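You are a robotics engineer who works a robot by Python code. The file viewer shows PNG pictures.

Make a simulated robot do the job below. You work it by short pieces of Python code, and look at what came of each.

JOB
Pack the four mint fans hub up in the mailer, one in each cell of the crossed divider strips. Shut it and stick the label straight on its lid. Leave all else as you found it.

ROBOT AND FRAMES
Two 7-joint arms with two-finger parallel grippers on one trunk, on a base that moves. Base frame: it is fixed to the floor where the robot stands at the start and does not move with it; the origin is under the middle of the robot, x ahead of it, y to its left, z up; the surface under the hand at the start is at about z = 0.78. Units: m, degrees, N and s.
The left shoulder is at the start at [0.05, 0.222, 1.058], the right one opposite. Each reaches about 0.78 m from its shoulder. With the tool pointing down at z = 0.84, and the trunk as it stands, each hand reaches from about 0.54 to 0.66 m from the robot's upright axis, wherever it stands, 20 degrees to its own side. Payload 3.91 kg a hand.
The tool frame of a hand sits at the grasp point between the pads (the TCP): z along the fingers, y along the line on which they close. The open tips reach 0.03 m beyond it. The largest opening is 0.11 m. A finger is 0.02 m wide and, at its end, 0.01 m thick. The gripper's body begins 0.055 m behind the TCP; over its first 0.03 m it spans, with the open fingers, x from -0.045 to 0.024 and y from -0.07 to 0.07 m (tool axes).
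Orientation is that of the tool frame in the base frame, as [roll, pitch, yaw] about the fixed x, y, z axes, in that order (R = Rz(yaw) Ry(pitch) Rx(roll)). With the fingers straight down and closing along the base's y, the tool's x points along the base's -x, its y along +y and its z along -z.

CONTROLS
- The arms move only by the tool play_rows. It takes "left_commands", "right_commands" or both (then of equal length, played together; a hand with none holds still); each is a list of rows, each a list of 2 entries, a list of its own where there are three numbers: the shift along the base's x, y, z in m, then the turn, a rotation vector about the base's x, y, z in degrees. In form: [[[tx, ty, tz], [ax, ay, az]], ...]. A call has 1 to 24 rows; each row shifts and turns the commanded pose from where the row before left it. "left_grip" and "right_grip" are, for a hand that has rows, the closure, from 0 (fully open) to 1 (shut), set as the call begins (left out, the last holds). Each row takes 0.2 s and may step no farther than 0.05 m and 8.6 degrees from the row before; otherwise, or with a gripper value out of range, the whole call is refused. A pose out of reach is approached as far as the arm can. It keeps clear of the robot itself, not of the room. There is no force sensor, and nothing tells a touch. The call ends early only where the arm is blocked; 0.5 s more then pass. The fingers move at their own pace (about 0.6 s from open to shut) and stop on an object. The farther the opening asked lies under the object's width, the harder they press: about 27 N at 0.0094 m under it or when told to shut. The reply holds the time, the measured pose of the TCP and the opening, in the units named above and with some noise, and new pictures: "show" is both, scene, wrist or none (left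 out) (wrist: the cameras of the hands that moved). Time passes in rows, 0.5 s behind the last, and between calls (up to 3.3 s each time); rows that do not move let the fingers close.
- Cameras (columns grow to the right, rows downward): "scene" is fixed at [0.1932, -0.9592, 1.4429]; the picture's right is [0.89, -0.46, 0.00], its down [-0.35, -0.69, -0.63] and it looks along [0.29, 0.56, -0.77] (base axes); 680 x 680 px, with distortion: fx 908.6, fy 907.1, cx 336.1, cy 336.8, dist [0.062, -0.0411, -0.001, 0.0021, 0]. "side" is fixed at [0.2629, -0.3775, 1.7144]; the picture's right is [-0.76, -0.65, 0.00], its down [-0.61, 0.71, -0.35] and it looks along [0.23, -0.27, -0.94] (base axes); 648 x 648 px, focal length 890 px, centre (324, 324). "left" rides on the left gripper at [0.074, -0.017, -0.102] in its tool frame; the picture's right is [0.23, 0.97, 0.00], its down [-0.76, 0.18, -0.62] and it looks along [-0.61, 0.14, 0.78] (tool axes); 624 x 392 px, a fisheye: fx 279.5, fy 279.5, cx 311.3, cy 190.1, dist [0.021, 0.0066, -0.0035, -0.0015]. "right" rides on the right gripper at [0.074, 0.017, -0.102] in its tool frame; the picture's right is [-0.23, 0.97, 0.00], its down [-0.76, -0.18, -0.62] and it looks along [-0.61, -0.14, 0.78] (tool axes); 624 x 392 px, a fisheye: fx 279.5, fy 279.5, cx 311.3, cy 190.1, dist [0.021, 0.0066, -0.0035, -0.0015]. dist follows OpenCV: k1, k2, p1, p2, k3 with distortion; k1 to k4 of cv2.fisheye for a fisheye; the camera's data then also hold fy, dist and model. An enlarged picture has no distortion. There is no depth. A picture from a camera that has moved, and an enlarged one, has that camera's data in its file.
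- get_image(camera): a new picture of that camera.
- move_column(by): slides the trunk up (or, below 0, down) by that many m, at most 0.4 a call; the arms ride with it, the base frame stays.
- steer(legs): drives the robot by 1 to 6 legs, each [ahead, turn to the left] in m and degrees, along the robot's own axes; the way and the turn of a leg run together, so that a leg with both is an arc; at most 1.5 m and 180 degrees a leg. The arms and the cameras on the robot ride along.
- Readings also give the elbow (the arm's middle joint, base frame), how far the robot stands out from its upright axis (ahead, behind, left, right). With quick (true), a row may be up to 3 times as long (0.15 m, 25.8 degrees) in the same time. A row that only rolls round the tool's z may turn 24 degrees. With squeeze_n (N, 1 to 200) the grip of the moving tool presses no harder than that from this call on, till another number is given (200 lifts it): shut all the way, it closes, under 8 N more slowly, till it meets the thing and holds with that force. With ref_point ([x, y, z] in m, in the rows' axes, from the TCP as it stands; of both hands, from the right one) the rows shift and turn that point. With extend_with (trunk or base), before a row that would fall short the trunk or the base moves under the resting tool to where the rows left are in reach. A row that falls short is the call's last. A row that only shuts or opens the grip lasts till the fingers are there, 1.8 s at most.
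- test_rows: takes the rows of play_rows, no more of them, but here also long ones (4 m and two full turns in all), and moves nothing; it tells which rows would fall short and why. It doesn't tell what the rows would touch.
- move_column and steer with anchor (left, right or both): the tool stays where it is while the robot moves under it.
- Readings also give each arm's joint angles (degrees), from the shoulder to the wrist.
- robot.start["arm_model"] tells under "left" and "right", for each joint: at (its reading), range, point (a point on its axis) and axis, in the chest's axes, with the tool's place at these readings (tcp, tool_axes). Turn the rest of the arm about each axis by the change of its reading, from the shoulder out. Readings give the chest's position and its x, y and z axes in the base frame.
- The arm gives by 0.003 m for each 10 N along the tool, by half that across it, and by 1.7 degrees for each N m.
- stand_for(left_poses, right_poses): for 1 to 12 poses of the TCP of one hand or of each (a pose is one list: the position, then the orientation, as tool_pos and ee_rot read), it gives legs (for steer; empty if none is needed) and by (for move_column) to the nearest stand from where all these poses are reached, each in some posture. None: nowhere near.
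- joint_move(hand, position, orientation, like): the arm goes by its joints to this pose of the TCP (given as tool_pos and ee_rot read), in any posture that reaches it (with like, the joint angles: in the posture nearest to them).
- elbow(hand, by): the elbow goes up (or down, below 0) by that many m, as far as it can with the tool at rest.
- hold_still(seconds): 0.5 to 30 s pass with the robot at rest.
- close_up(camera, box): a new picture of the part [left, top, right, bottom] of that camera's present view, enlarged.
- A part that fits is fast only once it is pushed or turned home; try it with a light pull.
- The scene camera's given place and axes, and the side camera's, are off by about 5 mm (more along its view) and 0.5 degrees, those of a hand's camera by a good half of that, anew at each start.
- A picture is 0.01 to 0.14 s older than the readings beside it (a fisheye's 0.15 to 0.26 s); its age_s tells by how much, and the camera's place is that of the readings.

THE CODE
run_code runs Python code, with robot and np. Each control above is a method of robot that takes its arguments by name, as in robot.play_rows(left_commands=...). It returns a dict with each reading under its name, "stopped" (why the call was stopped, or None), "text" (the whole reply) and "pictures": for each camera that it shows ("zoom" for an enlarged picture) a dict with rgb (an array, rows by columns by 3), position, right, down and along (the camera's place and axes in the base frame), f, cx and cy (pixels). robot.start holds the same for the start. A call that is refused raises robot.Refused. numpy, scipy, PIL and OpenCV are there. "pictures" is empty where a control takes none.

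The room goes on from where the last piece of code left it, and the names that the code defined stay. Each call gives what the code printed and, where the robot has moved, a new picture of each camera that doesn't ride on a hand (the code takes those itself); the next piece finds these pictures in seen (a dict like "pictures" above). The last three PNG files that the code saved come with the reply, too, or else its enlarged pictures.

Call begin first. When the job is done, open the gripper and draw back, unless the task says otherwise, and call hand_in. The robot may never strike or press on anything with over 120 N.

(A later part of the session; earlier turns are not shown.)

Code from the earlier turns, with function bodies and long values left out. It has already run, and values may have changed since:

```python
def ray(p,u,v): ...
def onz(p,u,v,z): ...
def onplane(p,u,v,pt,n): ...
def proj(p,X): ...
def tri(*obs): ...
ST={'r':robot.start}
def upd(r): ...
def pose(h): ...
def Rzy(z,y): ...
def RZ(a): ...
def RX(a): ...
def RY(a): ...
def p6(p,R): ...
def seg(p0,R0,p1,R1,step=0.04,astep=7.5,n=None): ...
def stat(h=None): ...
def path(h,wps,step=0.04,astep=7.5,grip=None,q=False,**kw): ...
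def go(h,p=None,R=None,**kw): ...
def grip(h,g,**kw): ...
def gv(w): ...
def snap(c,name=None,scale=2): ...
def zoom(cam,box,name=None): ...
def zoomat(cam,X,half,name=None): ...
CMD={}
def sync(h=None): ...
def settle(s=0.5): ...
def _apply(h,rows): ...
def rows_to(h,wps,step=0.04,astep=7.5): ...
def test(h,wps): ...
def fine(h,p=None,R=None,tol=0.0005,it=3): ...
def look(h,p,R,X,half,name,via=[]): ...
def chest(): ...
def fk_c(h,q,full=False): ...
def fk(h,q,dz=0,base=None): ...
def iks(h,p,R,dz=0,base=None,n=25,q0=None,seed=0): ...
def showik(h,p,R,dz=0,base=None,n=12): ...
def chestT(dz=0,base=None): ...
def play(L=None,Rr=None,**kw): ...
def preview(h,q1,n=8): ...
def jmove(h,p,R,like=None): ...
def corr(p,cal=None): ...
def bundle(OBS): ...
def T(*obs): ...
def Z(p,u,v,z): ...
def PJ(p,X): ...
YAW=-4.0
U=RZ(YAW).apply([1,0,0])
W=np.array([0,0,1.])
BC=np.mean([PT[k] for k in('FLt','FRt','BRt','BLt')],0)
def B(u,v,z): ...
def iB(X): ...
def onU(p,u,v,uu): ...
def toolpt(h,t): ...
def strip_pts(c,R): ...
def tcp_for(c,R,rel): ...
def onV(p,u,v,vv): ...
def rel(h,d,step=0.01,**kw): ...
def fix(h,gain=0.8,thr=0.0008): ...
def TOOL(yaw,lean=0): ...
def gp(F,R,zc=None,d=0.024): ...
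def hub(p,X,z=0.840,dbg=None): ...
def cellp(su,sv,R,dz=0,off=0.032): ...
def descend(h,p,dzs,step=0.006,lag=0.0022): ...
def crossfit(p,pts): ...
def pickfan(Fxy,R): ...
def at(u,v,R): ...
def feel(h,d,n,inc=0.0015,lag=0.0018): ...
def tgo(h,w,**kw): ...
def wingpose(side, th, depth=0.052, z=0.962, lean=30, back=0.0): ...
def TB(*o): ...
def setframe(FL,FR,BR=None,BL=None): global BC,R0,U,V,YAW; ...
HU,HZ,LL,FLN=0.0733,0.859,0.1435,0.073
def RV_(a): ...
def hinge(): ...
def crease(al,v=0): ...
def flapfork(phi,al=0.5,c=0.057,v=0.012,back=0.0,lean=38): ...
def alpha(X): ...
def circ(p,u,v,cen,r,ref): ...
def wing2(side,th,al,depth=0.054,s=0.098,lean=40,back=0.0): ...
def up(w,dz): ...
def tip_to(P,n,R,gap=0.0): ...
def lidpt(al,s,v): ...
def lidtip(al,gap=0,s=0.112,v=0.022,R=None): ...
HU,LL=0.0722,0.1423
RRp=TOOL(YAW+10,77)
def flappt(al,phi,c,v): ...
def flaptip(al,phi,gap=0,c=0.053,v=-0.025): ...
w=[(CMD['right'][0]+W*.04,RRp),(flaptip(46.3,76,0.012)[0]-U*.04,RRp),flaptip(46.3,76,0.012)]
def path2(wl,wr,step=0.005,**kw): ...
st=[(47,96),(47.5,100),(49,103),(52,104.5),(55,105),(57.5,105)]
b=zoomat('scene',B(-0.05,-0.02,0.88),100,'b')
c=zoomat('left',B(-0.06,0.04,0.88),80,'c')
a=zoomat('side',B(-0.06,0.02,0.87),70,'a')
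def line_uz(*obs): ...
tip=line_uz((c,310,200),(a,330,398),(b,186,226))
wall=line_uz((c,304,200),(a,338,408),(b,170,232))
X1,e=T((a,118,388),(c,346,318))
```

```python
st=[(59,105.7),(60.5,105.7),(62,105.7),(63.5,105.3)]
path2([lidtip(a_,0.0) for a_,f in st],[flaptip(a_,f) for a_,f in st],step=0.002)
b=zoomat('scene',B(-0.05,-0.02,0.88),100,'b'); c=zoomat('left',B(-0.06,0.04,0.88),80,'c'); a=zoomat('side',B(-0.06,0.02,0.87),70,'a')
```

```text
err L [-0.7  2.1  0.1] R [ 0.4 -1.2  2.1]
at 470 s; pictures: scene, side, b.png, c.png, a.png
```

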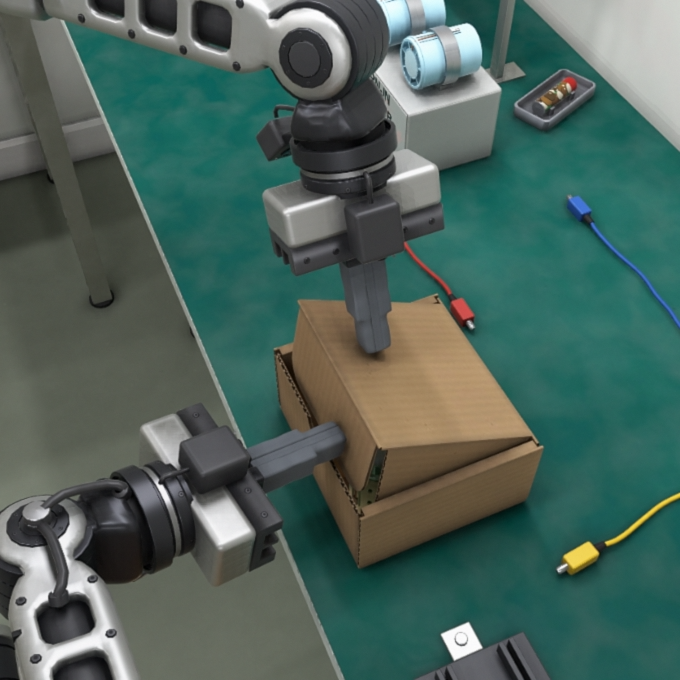

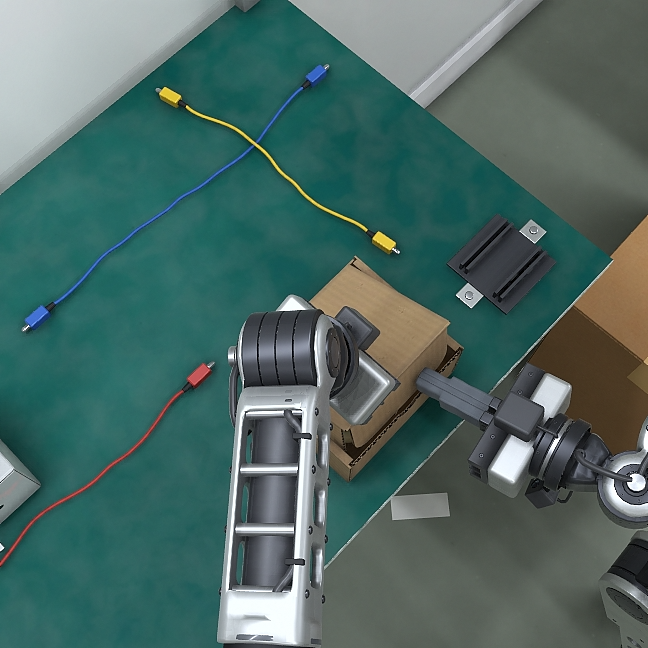

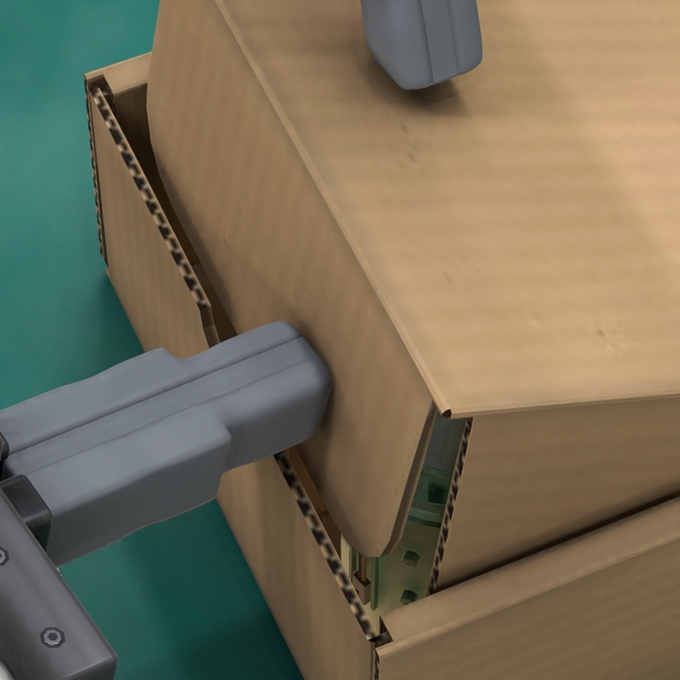

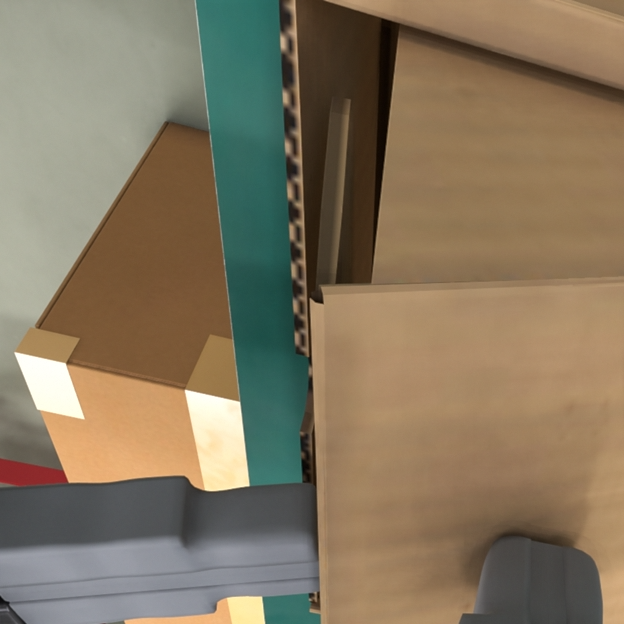

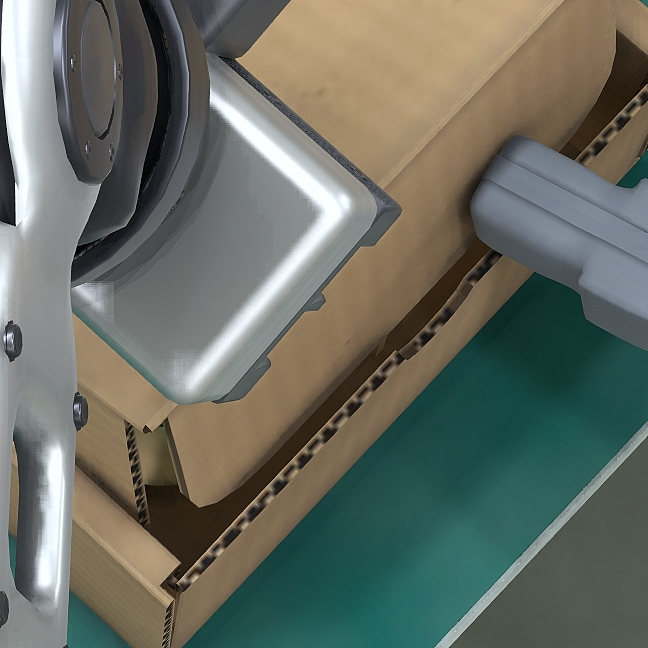

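```python
pr=CMD['right'][0]
path2([lidtip(64.5),lidtip(66)],[(pr-U*.002-W*.002,RRp),(pr-U*.007-W*.002,RRp)],step=0.002)
go('right',CMD['right'][0]-U*.04+W*.01,step=0.015)
path('left',[lidtip(t) for t in (68,70,72,74,76,78)],step=0.003); settle(); print(pose('left')[0]-CMD['left'][0])
b=zoomat('scene',B(-0.02,-0.02,0.86),130,'b'); c=zoomat('left',B(-0.04,0.05,0.87),110,'c'); a=zoomat('side',B(-0.04,0.02,0.86),90,'a')
```

```text
err L [1.8 1.1 1.5] R [ 0.6 -1.2  1.8]
right at [ 0.2813 -0.6356  0.8951] err [ 0.7121 -1.4633  2.8656] mm, 0.2 deg, open 0.0
left at [ 0.3969 -0.5853  0.9174] err [ 0.111  -1.4796  1.389 ] mm, 0.3 deg, open 0.0
[ 0.     -0.0011  0.0012]
at 477 s; pictures: scene, side, b.png, c.png, a.png
```

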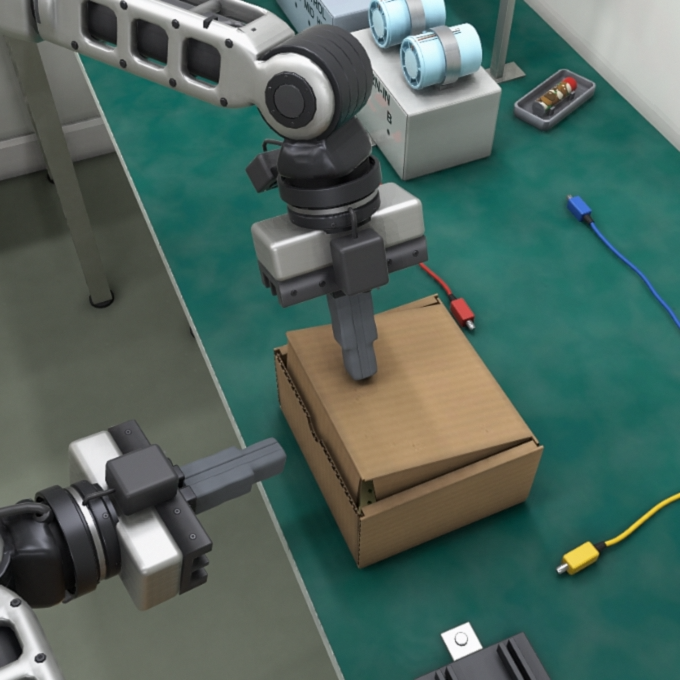

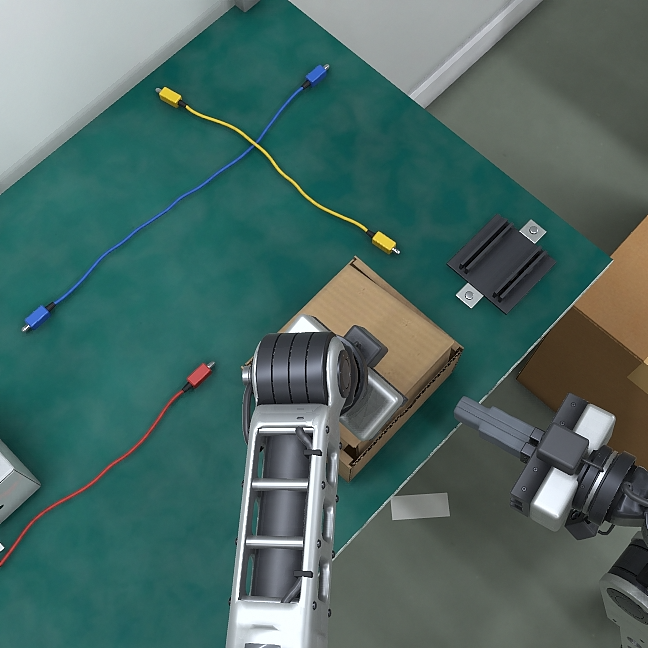

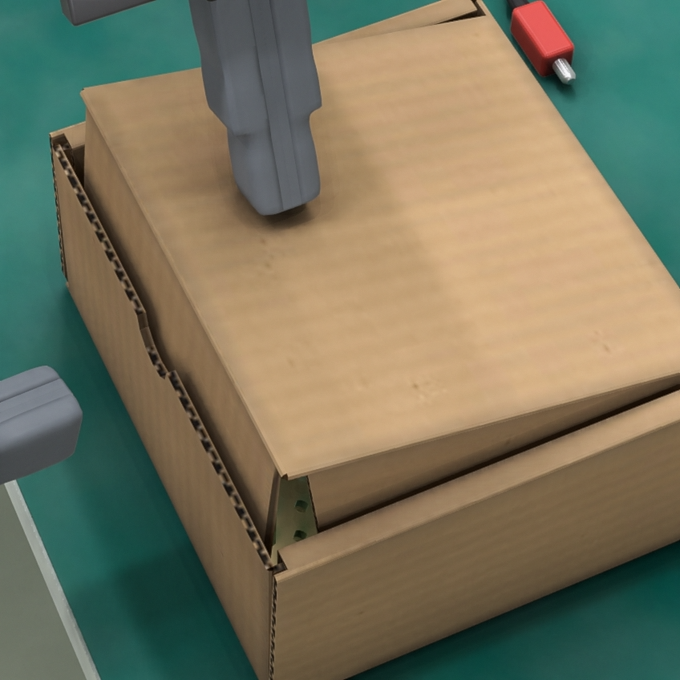

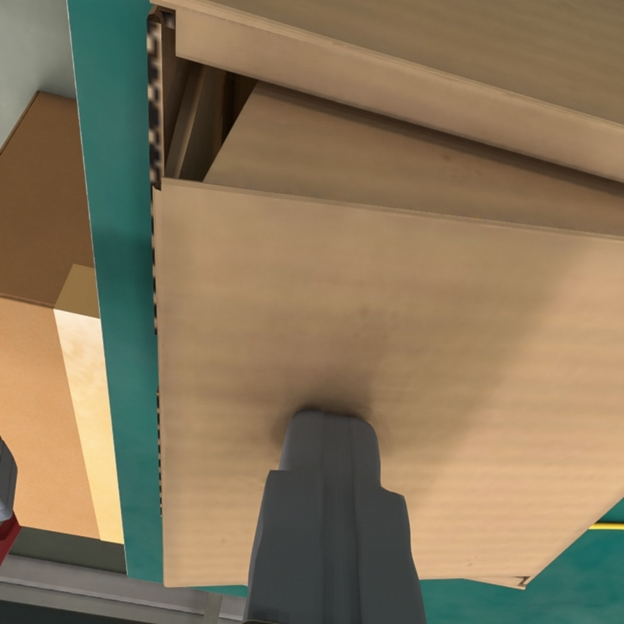

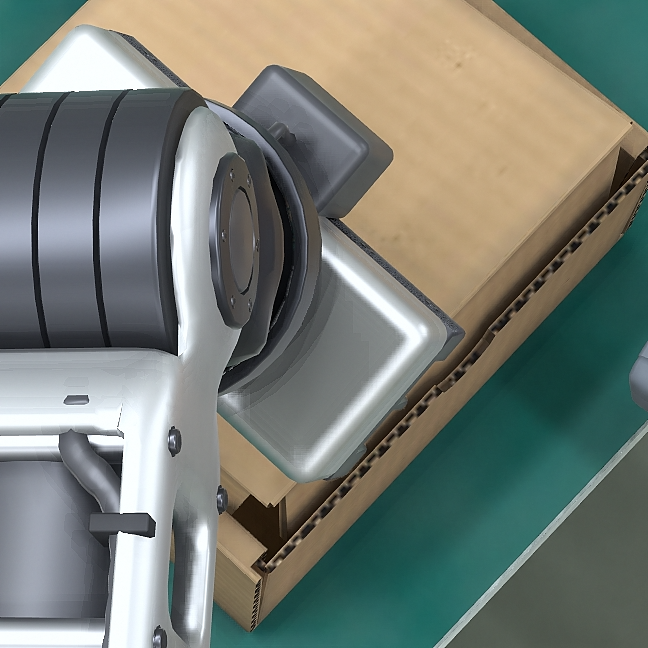

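```python
path('left',[lidtip(t) for t in (80,82,84,86,88)],step=0.003); settle(); print(pose('left')[0]-CMD['left'][0], iB(pose('left')[0]), iB(lidtip(90)[0]))
hit=feel('left',-W,7,inc=0.0015,lag=0.0025); print(hit)
b=zoomat('scene',B(-0.0,-0.0,0.85),150,'b'); c=zoomat('left',B(-0.04,0.05,0.86),110,'c')
```

```text
left at [ 0.3883 -0.5839  0.8971] err [-0.2043 -0.5256  0.3707] mm, 0.3 deg, open 0.0
[-0.0002 -0.0005  0.0004] [-0.0384  0.0263  0.8971] [-0.0398  0.0268  0.8928]
0 [-0.0383  0.0267  0.8948] lag -0.8
1 [-0.0386  0.0261  0.894 ] lag -0.1
2 [-0.0368  0.027   0.8924] lag -0.2
3 [-0.0371  0.0274  0.8904] lag -0.7
4 [-0.0366  0.0276  0.8899] lag 0.3
5 [-0.0367  0.0276  0.8898] lag 1.7
left at [ 0.39   -0.5827  0.8898] err [1.4957 0.6744 3.5707] mm, 0.3 deg, open 0.0
6 [-0.0368  0.0277  0.8897] lag 3.1
True
at 488 s; pictures: scene, side, b.png, c.png
```

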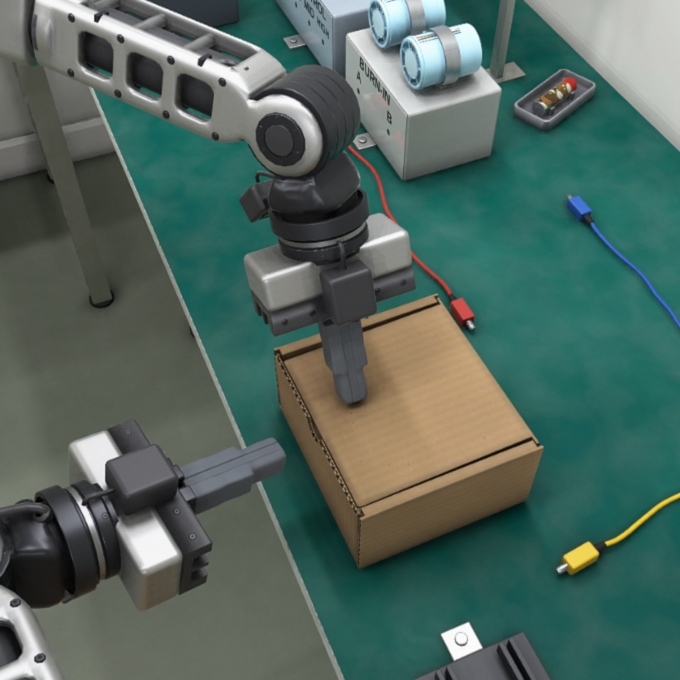

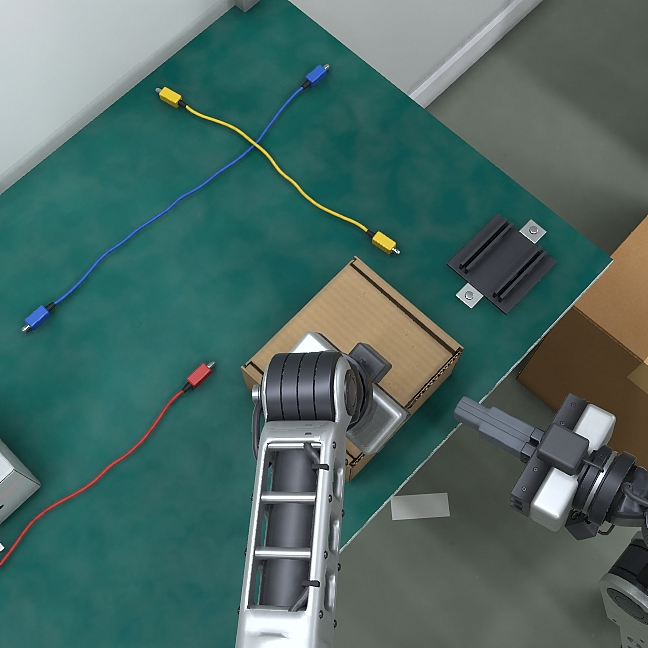

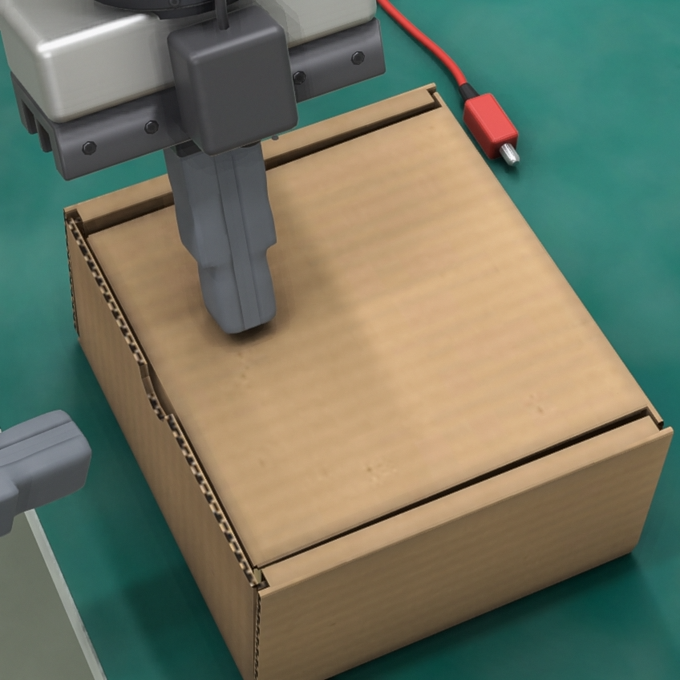

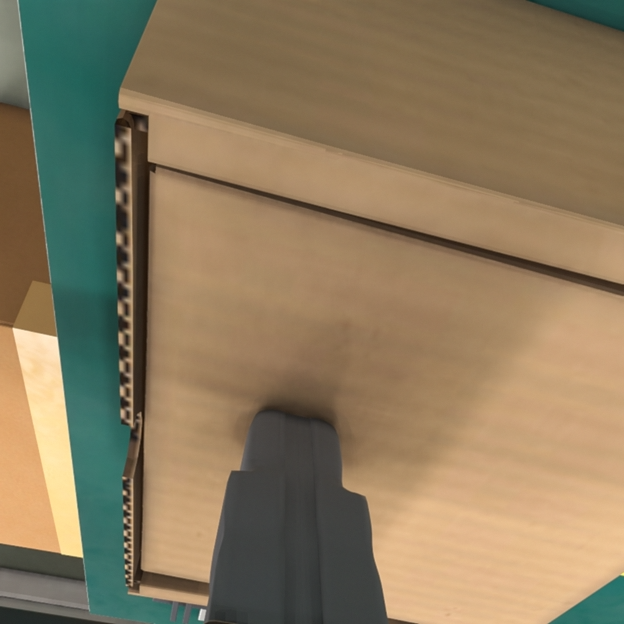

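```python
settle(2); rel('left',W*.012,step=0.002); rel('left',W*.06,step=0.015)
tgo('left',[([0.33,-0.36,1.0],TOOL(-50,25))])
tgo('right',[([0.27,-0.78,0.96],TOOL(10,50)),([0.25,-0.90,1.0],TOOL(0,20))]); settle(5)
b=zoomat('scene',B(-0.0,-0.0,0.85),150,'b'); a=zoomat('side',B(0,0,0.85),125,'a')
```

```text
left at [ 0.3299 -0.3581  0.9999] err [-0.1  1.9 -0.1] mm, 0.2 deg, open 0.0
right at [ 0.25   -0.8981  1.0021] err [0.  1.9 2.1] mm, 0.4 deg, open 0.0
at 502 s; pictures: scene, side, b.png, a.png
```

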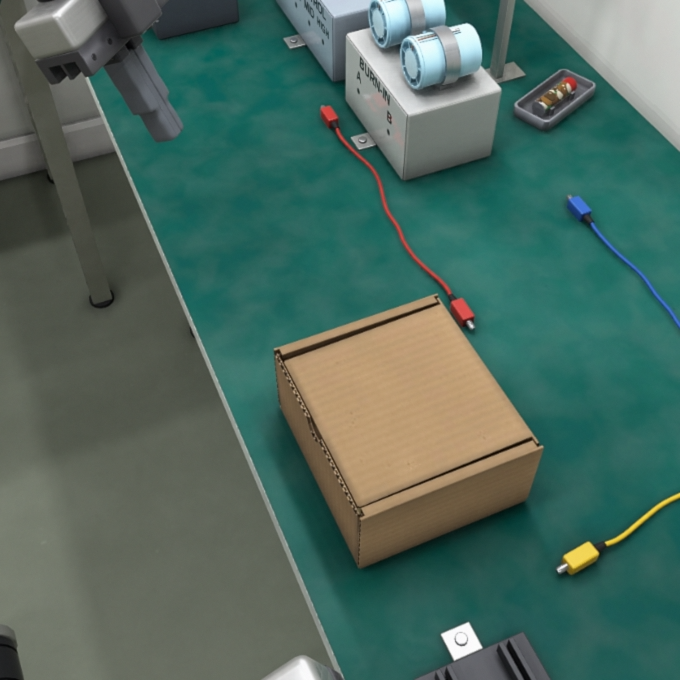

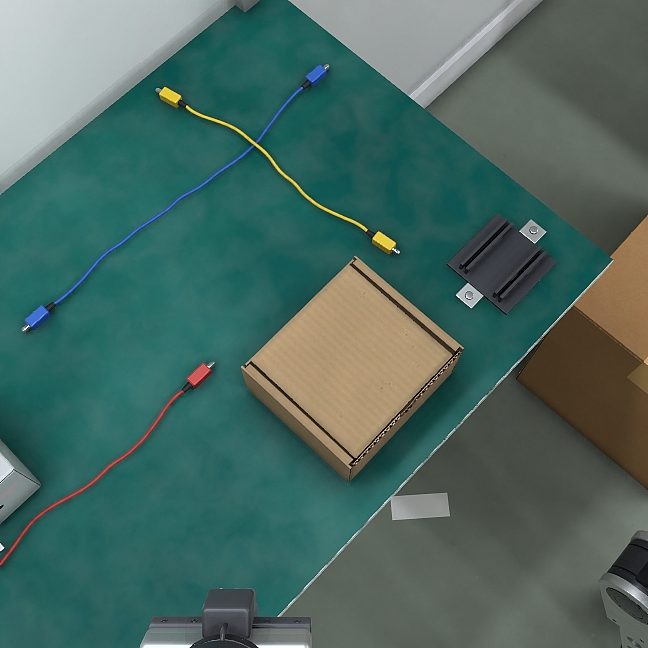

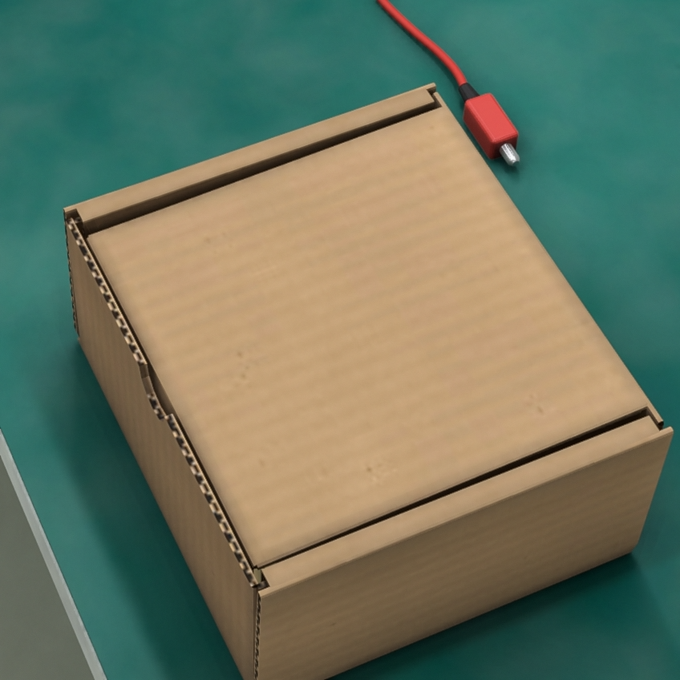

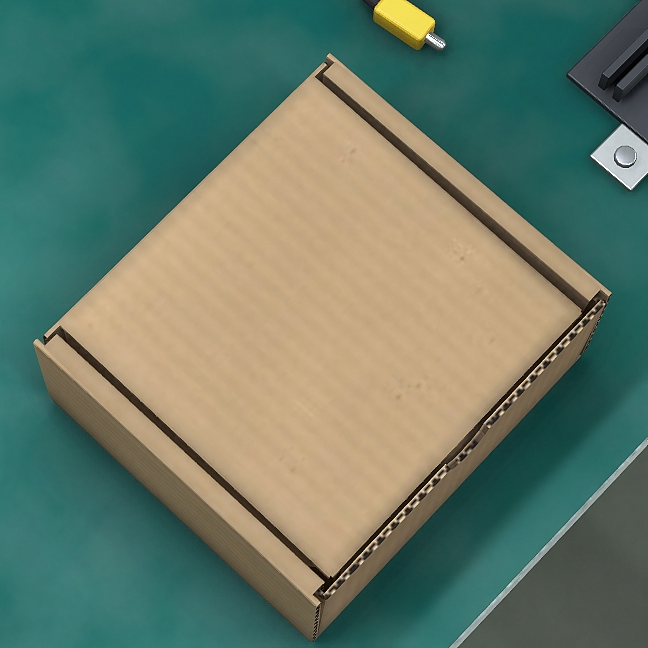

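```python
setframe(T((a,318,604),(b,65,209))[0],T((a,611,293),(b,259,595))[0],T((a,329,54),(b,673,429))[0],T((a,34,342),(b,433,84))[0])
print('lid corners',TB((a,330,577),(b,89,237)),TB((a,581,312),(b,259,566)))
tgo('left',[([0.28,-0.40,1.02],TOOL(-20,20))])
r=upd(robot.steer(legs=[[0,92],[0.44,0],[0,-94]]));print(r['stopped']);settle();sync();stat();print(ST['r']['robot x, y, heading'])
a=zoomat('left',[0.457,0.123,0.851],90,'a')
```

```text
box [ 0.4256 -0.6109  0.    ] yaw -3.21 res [0.4 0.9 0.7 0.9]
lid corners (array([-0.0709,  0.073 ,  0.8534]), [0.0005, 0.0005]) (array([-0.0709, -0.0728,  0.8533]), [0.0006, 0.0006])
left at [ 0.2803 -0.3989  1.0214] err [0.3 1.1 1.4] mm, 0.3 deg, open 0.0
None
left [0.2768, 0.0311, 1.0193] [179.9, 20.2, 158.7] open 0.0 q [77.7, 68.6, -74.9, 131.8, 74.8, -81.2, 44.7] el [0.0802, 0.3084, 1.1674]
right [0.2357, -0.4682, 1.002] [179.8, 20.2, 179.0] open 0.0 q [75.1, 77.0, -76.9, 134.6, 70.1, -79.8, 56.4] el [-0.0146, -0.6909, 1.1725]
[-0.1201, -0.174, -3.1]
at 515 s; pictures: scene, side, a.png
```

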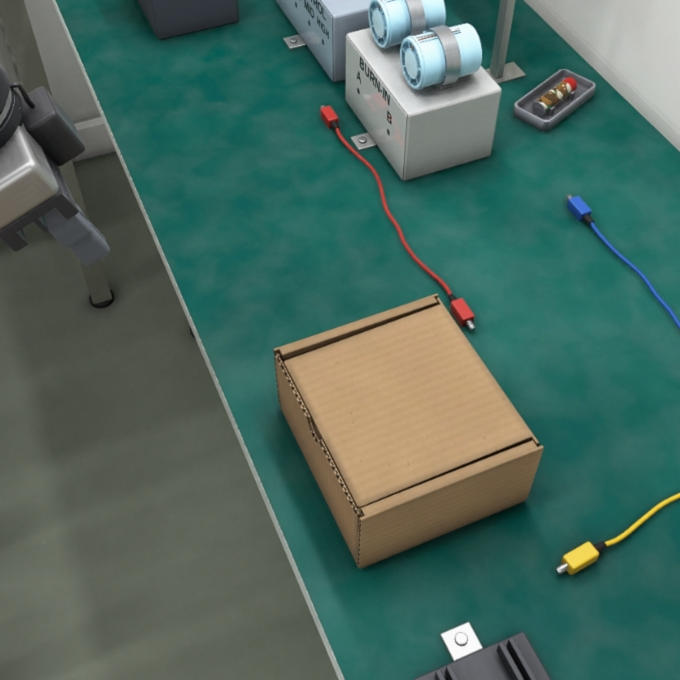

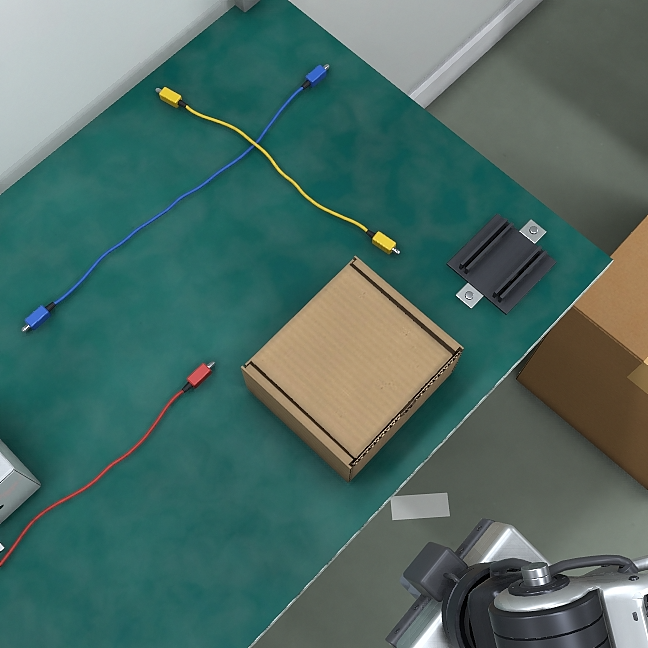

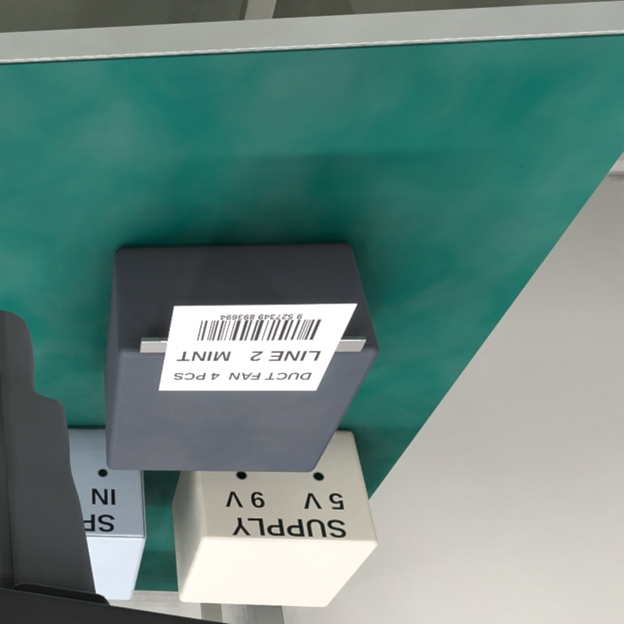

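```python
la=a
tgo('left',[([0.43,0.11,0.95],TOOL(-4,10))],grip=0); settle(1)
lb=zoomat('left',[0.457,0.123,0.851],100,'a')
tgo('left',[([0.42,0.16,0.95],TOOL(-60,10))]); settle(1)
lc=zoomat('left',[0.457,0.123,0.851],100,'b')
Ul=RZ(-4).apply([1,0,0])
for sy in (1,-1):
    R=Rzy(Ul,[0,0,sy]); print(sy); showik('left',[0.412,0.126,0.851],R,n=8)
    test('left',[([0.36,0.14,0.95],TOOL(-4,30)),([0.36,0.13,0.90],R),([0.36,0.13,0.851],R),([0.412,0.126,0.851],R)])
```

```text
left at [0.43   0.1103 0.9504] err [0.  0.3 0.4] mm, 0.2 deg, open 0.1097
left at [0.4196 0.1605 0.9505] err [-0.4  0.5  0.5] mm, 0.2 deg, open 0.1097
1
  margin 58 [ 33.  56. -81.  86. -72. -53.  53.] elbow [0.05 0.27 1.04]
  margin 58 [ 16.  52. -56.  86. -81. -43.  49.] elbow [0.02 0.26 1.01]
  margin 41 [   1.   40.  -27.   86.   82.   26. -131.] elbow [-0.03  0.23  0.96]
  margin 39 [ -5.  16.   3.  86. -17.   9. -56.] elbow [-0.06  0.13  0.91]
every row is in reach
-1
  margin 56 [ -3.  33. -16.  86.  68.  18.  55.] elbow [-0.05  0.2   0.94]
  margin 48 [-5. 25. -7. 86. 44. 12. 71.] elbow [-0.06  0.17  0.92]
  margin 43 [  26.   55.  -72.   86.  -75.  -49. -129.] elbow [0.04 0.27 1.03]
  margin 40 [   4.   44.  -34.   86.  -92.  -31. -132.] elbow [-0.02  0.24  0.97]
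every row is in reach
at 520 s; pictures: scene, side, a.png, b.png
```

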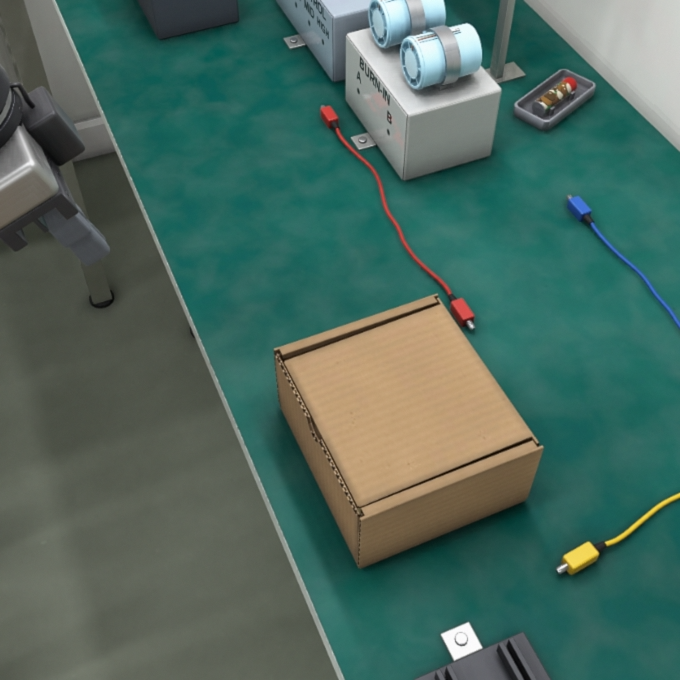

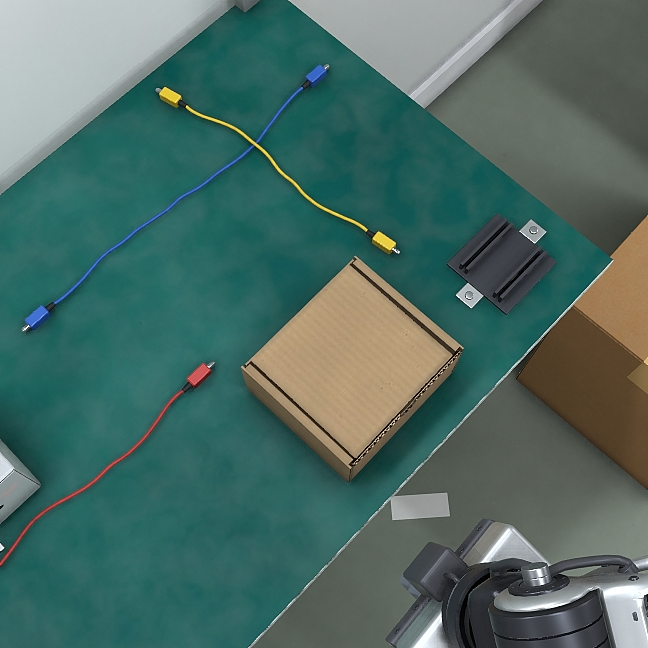

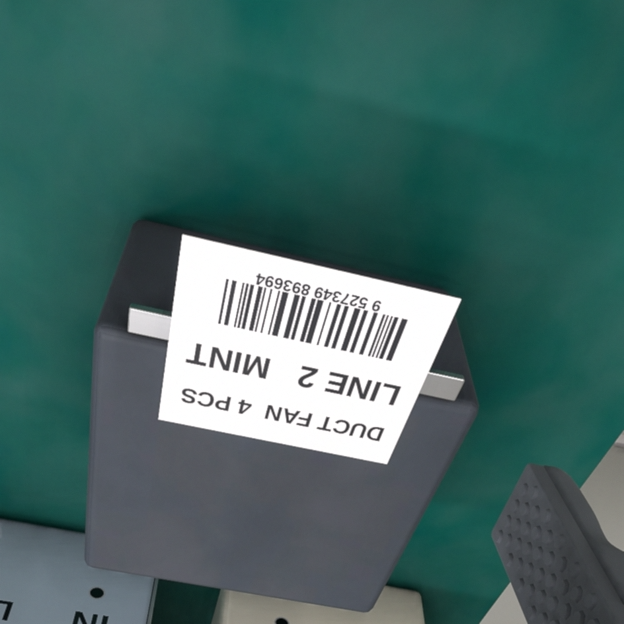

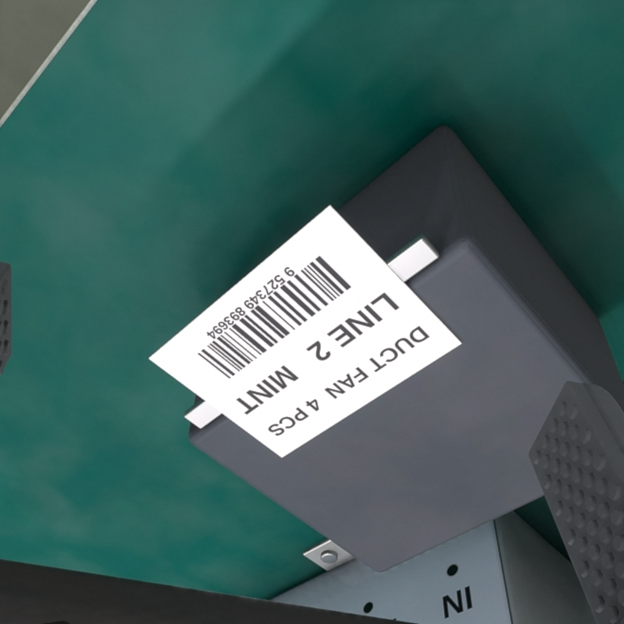

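```python
LP={}
for k,o in dict(nR=[(la,174,306),(lb,182,235),(lc,149,358)],nL=[(la,357,303),(lb,461,298),(lc,331,205)],fL=[(la,316,390),(lb,387,464),(lc,462,343)],fR=[(la,159,390),(lb,159,420),(lc,282,457)],bR=[(la,141,342),(lb,130,309),(lc,185,416)],bL=[(la,365,343),(lb,464,380),(lc,423,239)]).items():
    LP[k],e=T(*o); print(k,LP[k],e)
nm=(LP['nR']+LP['nL'])/2;fm=(LP['fR']+LP['fL'])/2
dv=(LP['nL']-LP['nR']+LP['fL']-LP['fR'])/2; lyaw=np.degrees(np.arctan2(dv[1],dv[0]))-90
print('near mid',nm,'len',np.linalg.norm(fm-nm),'wid',np.linalg.norm(dv),'yaw',lyaw,np.degrees(np.arctan2(*(fm-nm)[1::-1])))
Ul=RZ(lyaw).apply([1,0,0]);print('overhang',((LP['bR']+LP['bL'])/2-nm)@Ul)
RG=Rzy(Ul,[0,0,1]); zl=np.mean([LP[k][2] for k in('nR','nL','fL','fR')])
pG=nm*[1,1,0]+W*zl+Ul*(0.016-0.032)
tgo('left',[([0.35,0.14,0.95],TOOL(-30,30)),(pG-Ul*.05+W*.06,RG)],grip=gv(0.028)); stat('left')
```

```text
nR [0.423  0.0855 0.8537] [0.0006, 0.0004, 0.0007]
nL [0.4279 0.1618 0.8534] [0.0007, 0.0002, 0.0006]
fL [0.4882 0.1579 0.8539] [0.0008, 0.0003, 0.0007]
fR [0.4831 0.0818 0.8541] [0.0006, 0.0005, 0.0007]
bR [0.4469 0.0721 0.8526] [0.0008, 0.0004, 0.0008]
bL [0.4529 0.1718 0.8538] [0.0015, 0.0004, 0.0011]
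near mid [0.4254 0.1237 0.8536] len 0.060369647885870376 wid 0.07640787348539946 yaw -3.725764270994347 -3.5808959855233984
overhang 0.024578498046875646
left at [0.3571 0.1259 0.9158] err [-2.4498 -2.0492  1.9947] mm, 0.1 deg, open 0.0283
left [0.3571, 0.1259, 0.9158] [90.1, 0.0, 86.2] open 0.0283 q [35.2, 70.0, -85.9, 109.1, -64.3, -59.3, 43.5] el [0.0286, 0.3112, 1.0955]
at 525 s; pictures: scene, side
```

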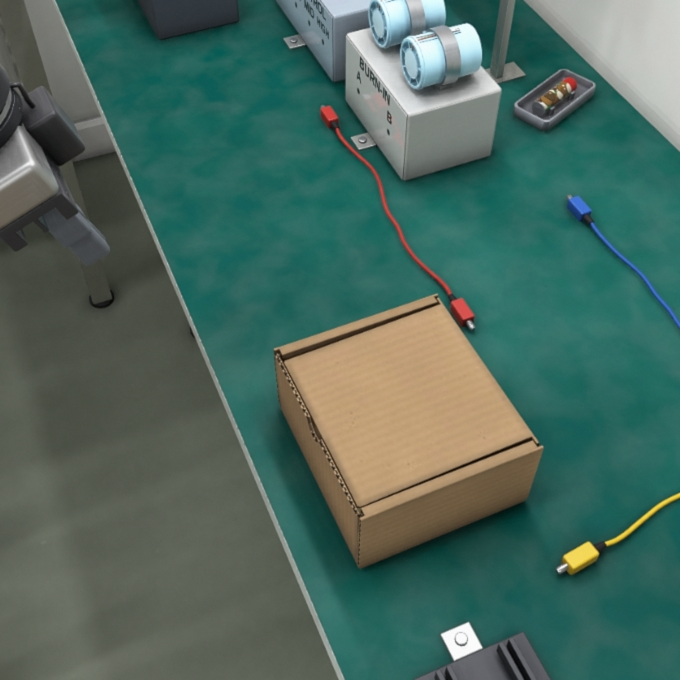

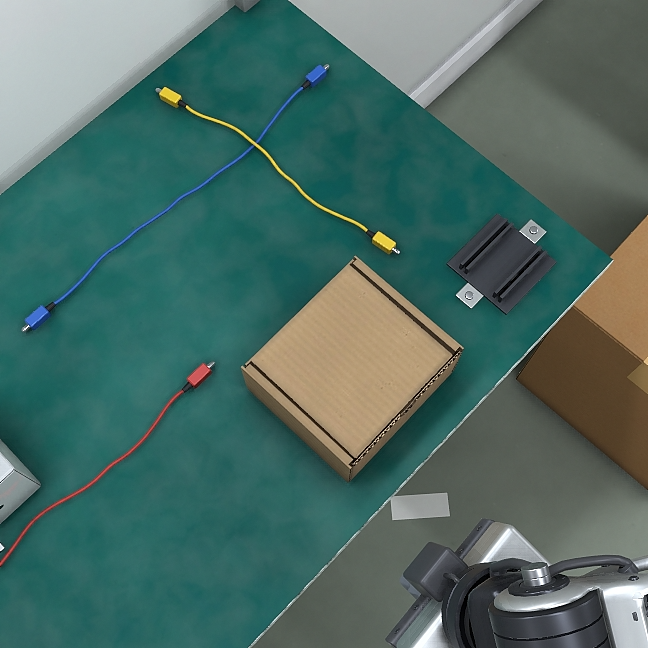

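```python
tgo('left',[(pG-Ul*.05,None),(pG-Ul*.025,None)],step=0.015); print(fix('left'))
a=zoomat('left',nm,70,'a')
for k in LP: print(k,PJ(a,LP[k]))
```

```text
left at [0.3837 0.1245 0.8549] err [-0.797  -1.8246  1.0947] mm, 0.0 deg, open 0.0283
[-1.3 -0.6  0.7]
nR [261.9105 550.6304]
nL [379.1135  73.3759]
fL [368.2808 -41.026 ]
fR [276.6979 361.5986]
bR [249.6828 513.0328]
bL [397.2847 -71.7087]
at 528 s; pictures: scene, side, a.png
```

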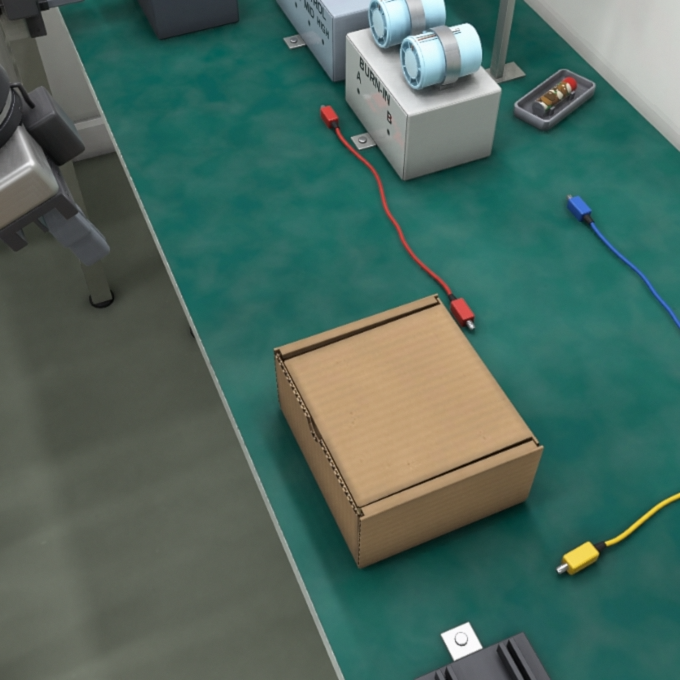

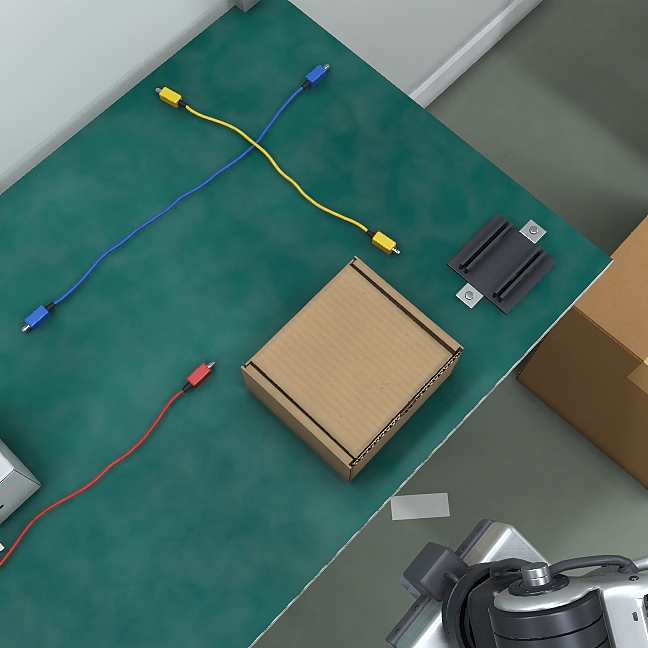

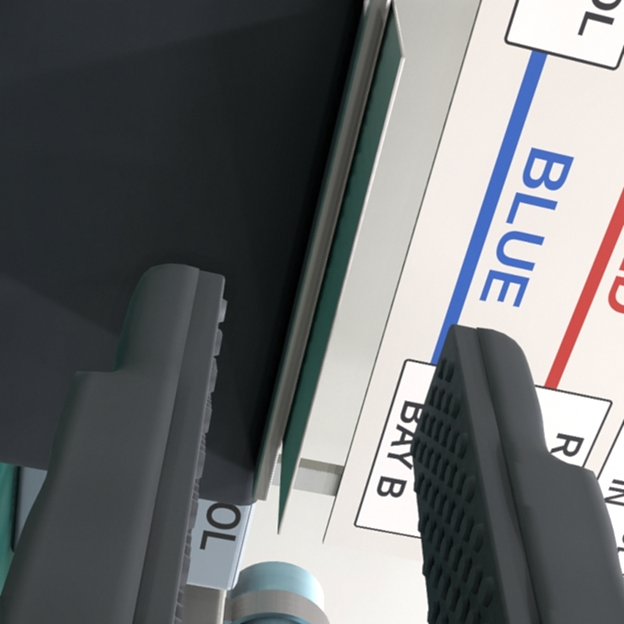

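```python
op=ST['r']['left_opening']
for t in ([0.009,-op/2,0.031],[0.009,op/2,0.031],[-0.009,op/2,0.031]): print(t,PJ(a,toolpt('left',t)))
pm,Rm=pose('left')
def intool(p,u,v,axis,val):
    pm,Rm=p['tool']; n=Rm.apply(np.eye(3)[axis]); return Rm.inv().apply(onplane(corr(p),u,v,pm+n*val,n)-pm)
print('tips',intool(a,226,275,2,0.031),intool(a,453,326,2,0.031),intool(a,414,445,2,0.031))
dz=Rm.inv().apply(nm-pm)[2]; print(dz,'label',intool(a,403,58,2,dz),intool(a,280,533,2,dz))
print([T((la,*o1),(lb,*o2),(lc,*o3),(a,*o4)) for o1,o2,o3,o4 in[((174,306),(182,235),(149,358),(280,533)),((357,303),(461,298),(331,205),(403,58))]], pm)
```

```text
[0.009, -0.01415, 0.031] [223.649  313.1623]
[0.009, 0.01415, 0.031] [436.6668 356.4725]
[-0.009, 0.01415, 0.031] [400.6145 466.1722]
tips [ 0.0143 -0.0148  0.031 ] [0.0138 0.0149 0.031 ] [-0.0051  0.015   0.031 ]
0.04225544874982882 label [0.0413 0.0014 0.0423] [-0.0333  0.0014  0.0423]
[(array([0.423 , 0.0864, 0.855 ]), [0.0016, 0.0007, 0.0012, 0.0028]), (array([0.4275, 0.1624, 0.8548]), [0.0015, 0.0008, 0.0006, 0.0021])] [0.3832 0.1257 0.8545]
at 528 s; pictures: none, as the robot has not moved
```

```python
rel('left',W*.0012+Ul*.025,step=0.005); settle(); pm,Rm=pose('left'); print(pm,pG)
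a=zoomat('left',nm,70,'a')
b=zoomat('right',nm,35,'b')
```

```text
[0.4089 0.1231 0.8529] [0.4094 0.1247 0.8538]
at 531 s; pictures: scene, side, a.png, b.png
```

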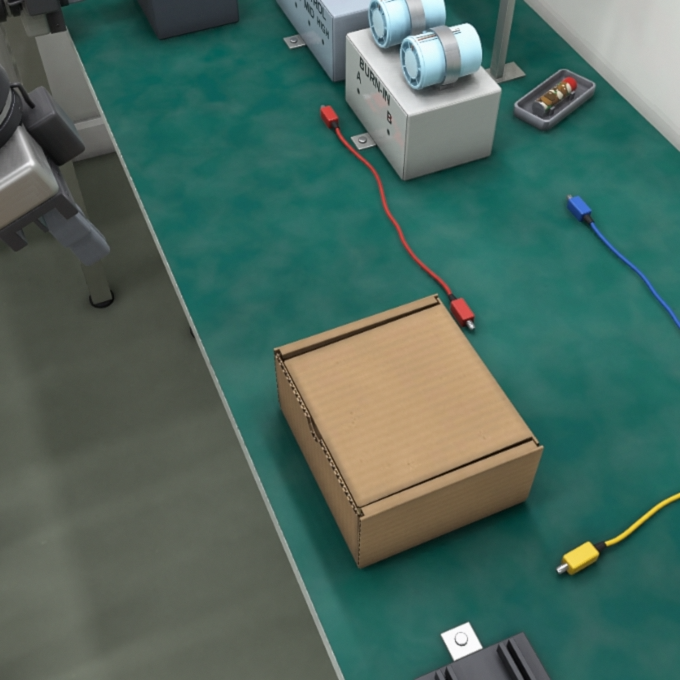

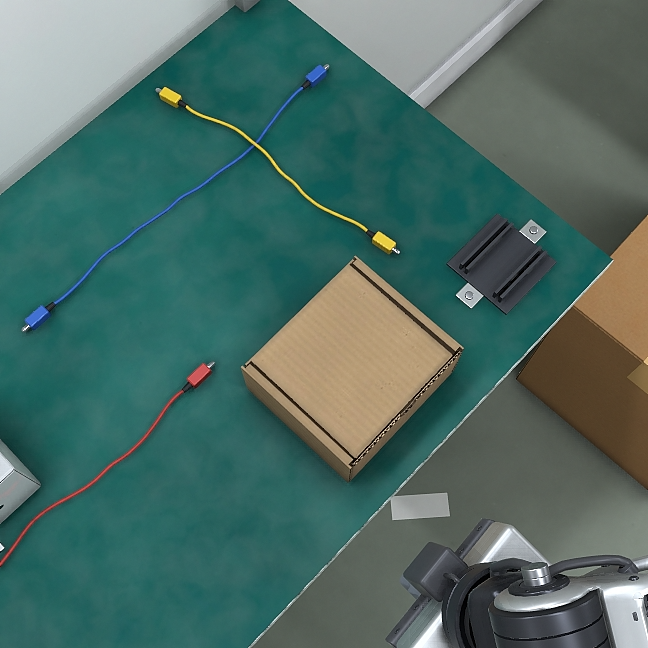

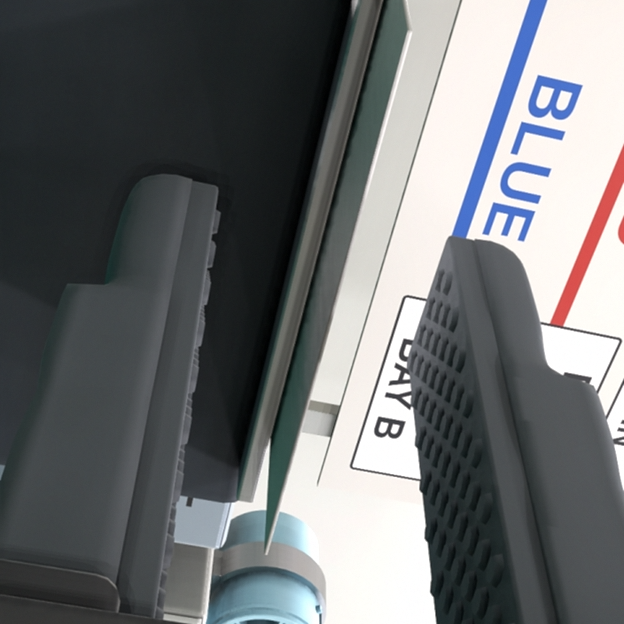

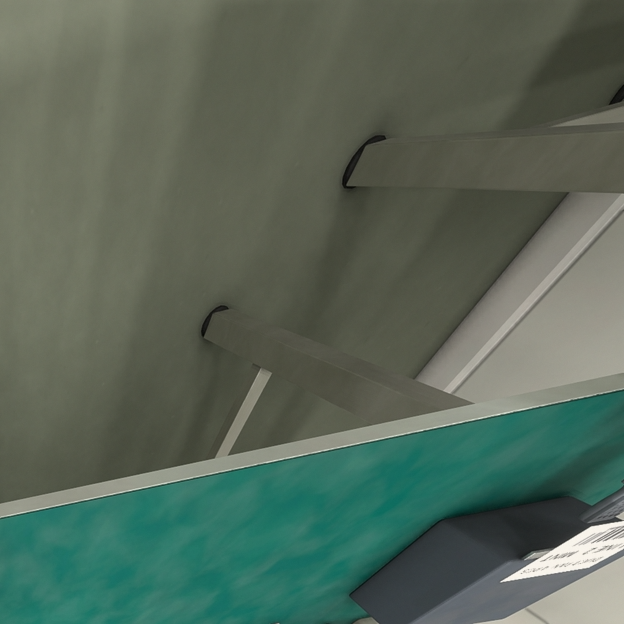

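```python
dz=Rm.inv().apply(nm-pm)[2]; l1=intool(a,410,31,2,dz); l2=intool(a,266,555,2,dz); print(dz,l1,l2)
dy=(l1[1]+l2[1])/2
rel('left',W*dy); settle(); print(pose('left')[0])
grip('left',gv(0.008),squeeze_n=20); settle(); print(pose('left')[0])
a=zoomat('left',nm,70,'a')
```

```text
0.01643561950314236 [0.0409 0.0022 0.0164] [-0.0356  0.0022  0.0164]
[0.4079 0.1247 0.8574]
left opening 0.0081
[0.4078 0.1247 0.8573]
at 533 s; pictures: scene, side, a.png
```

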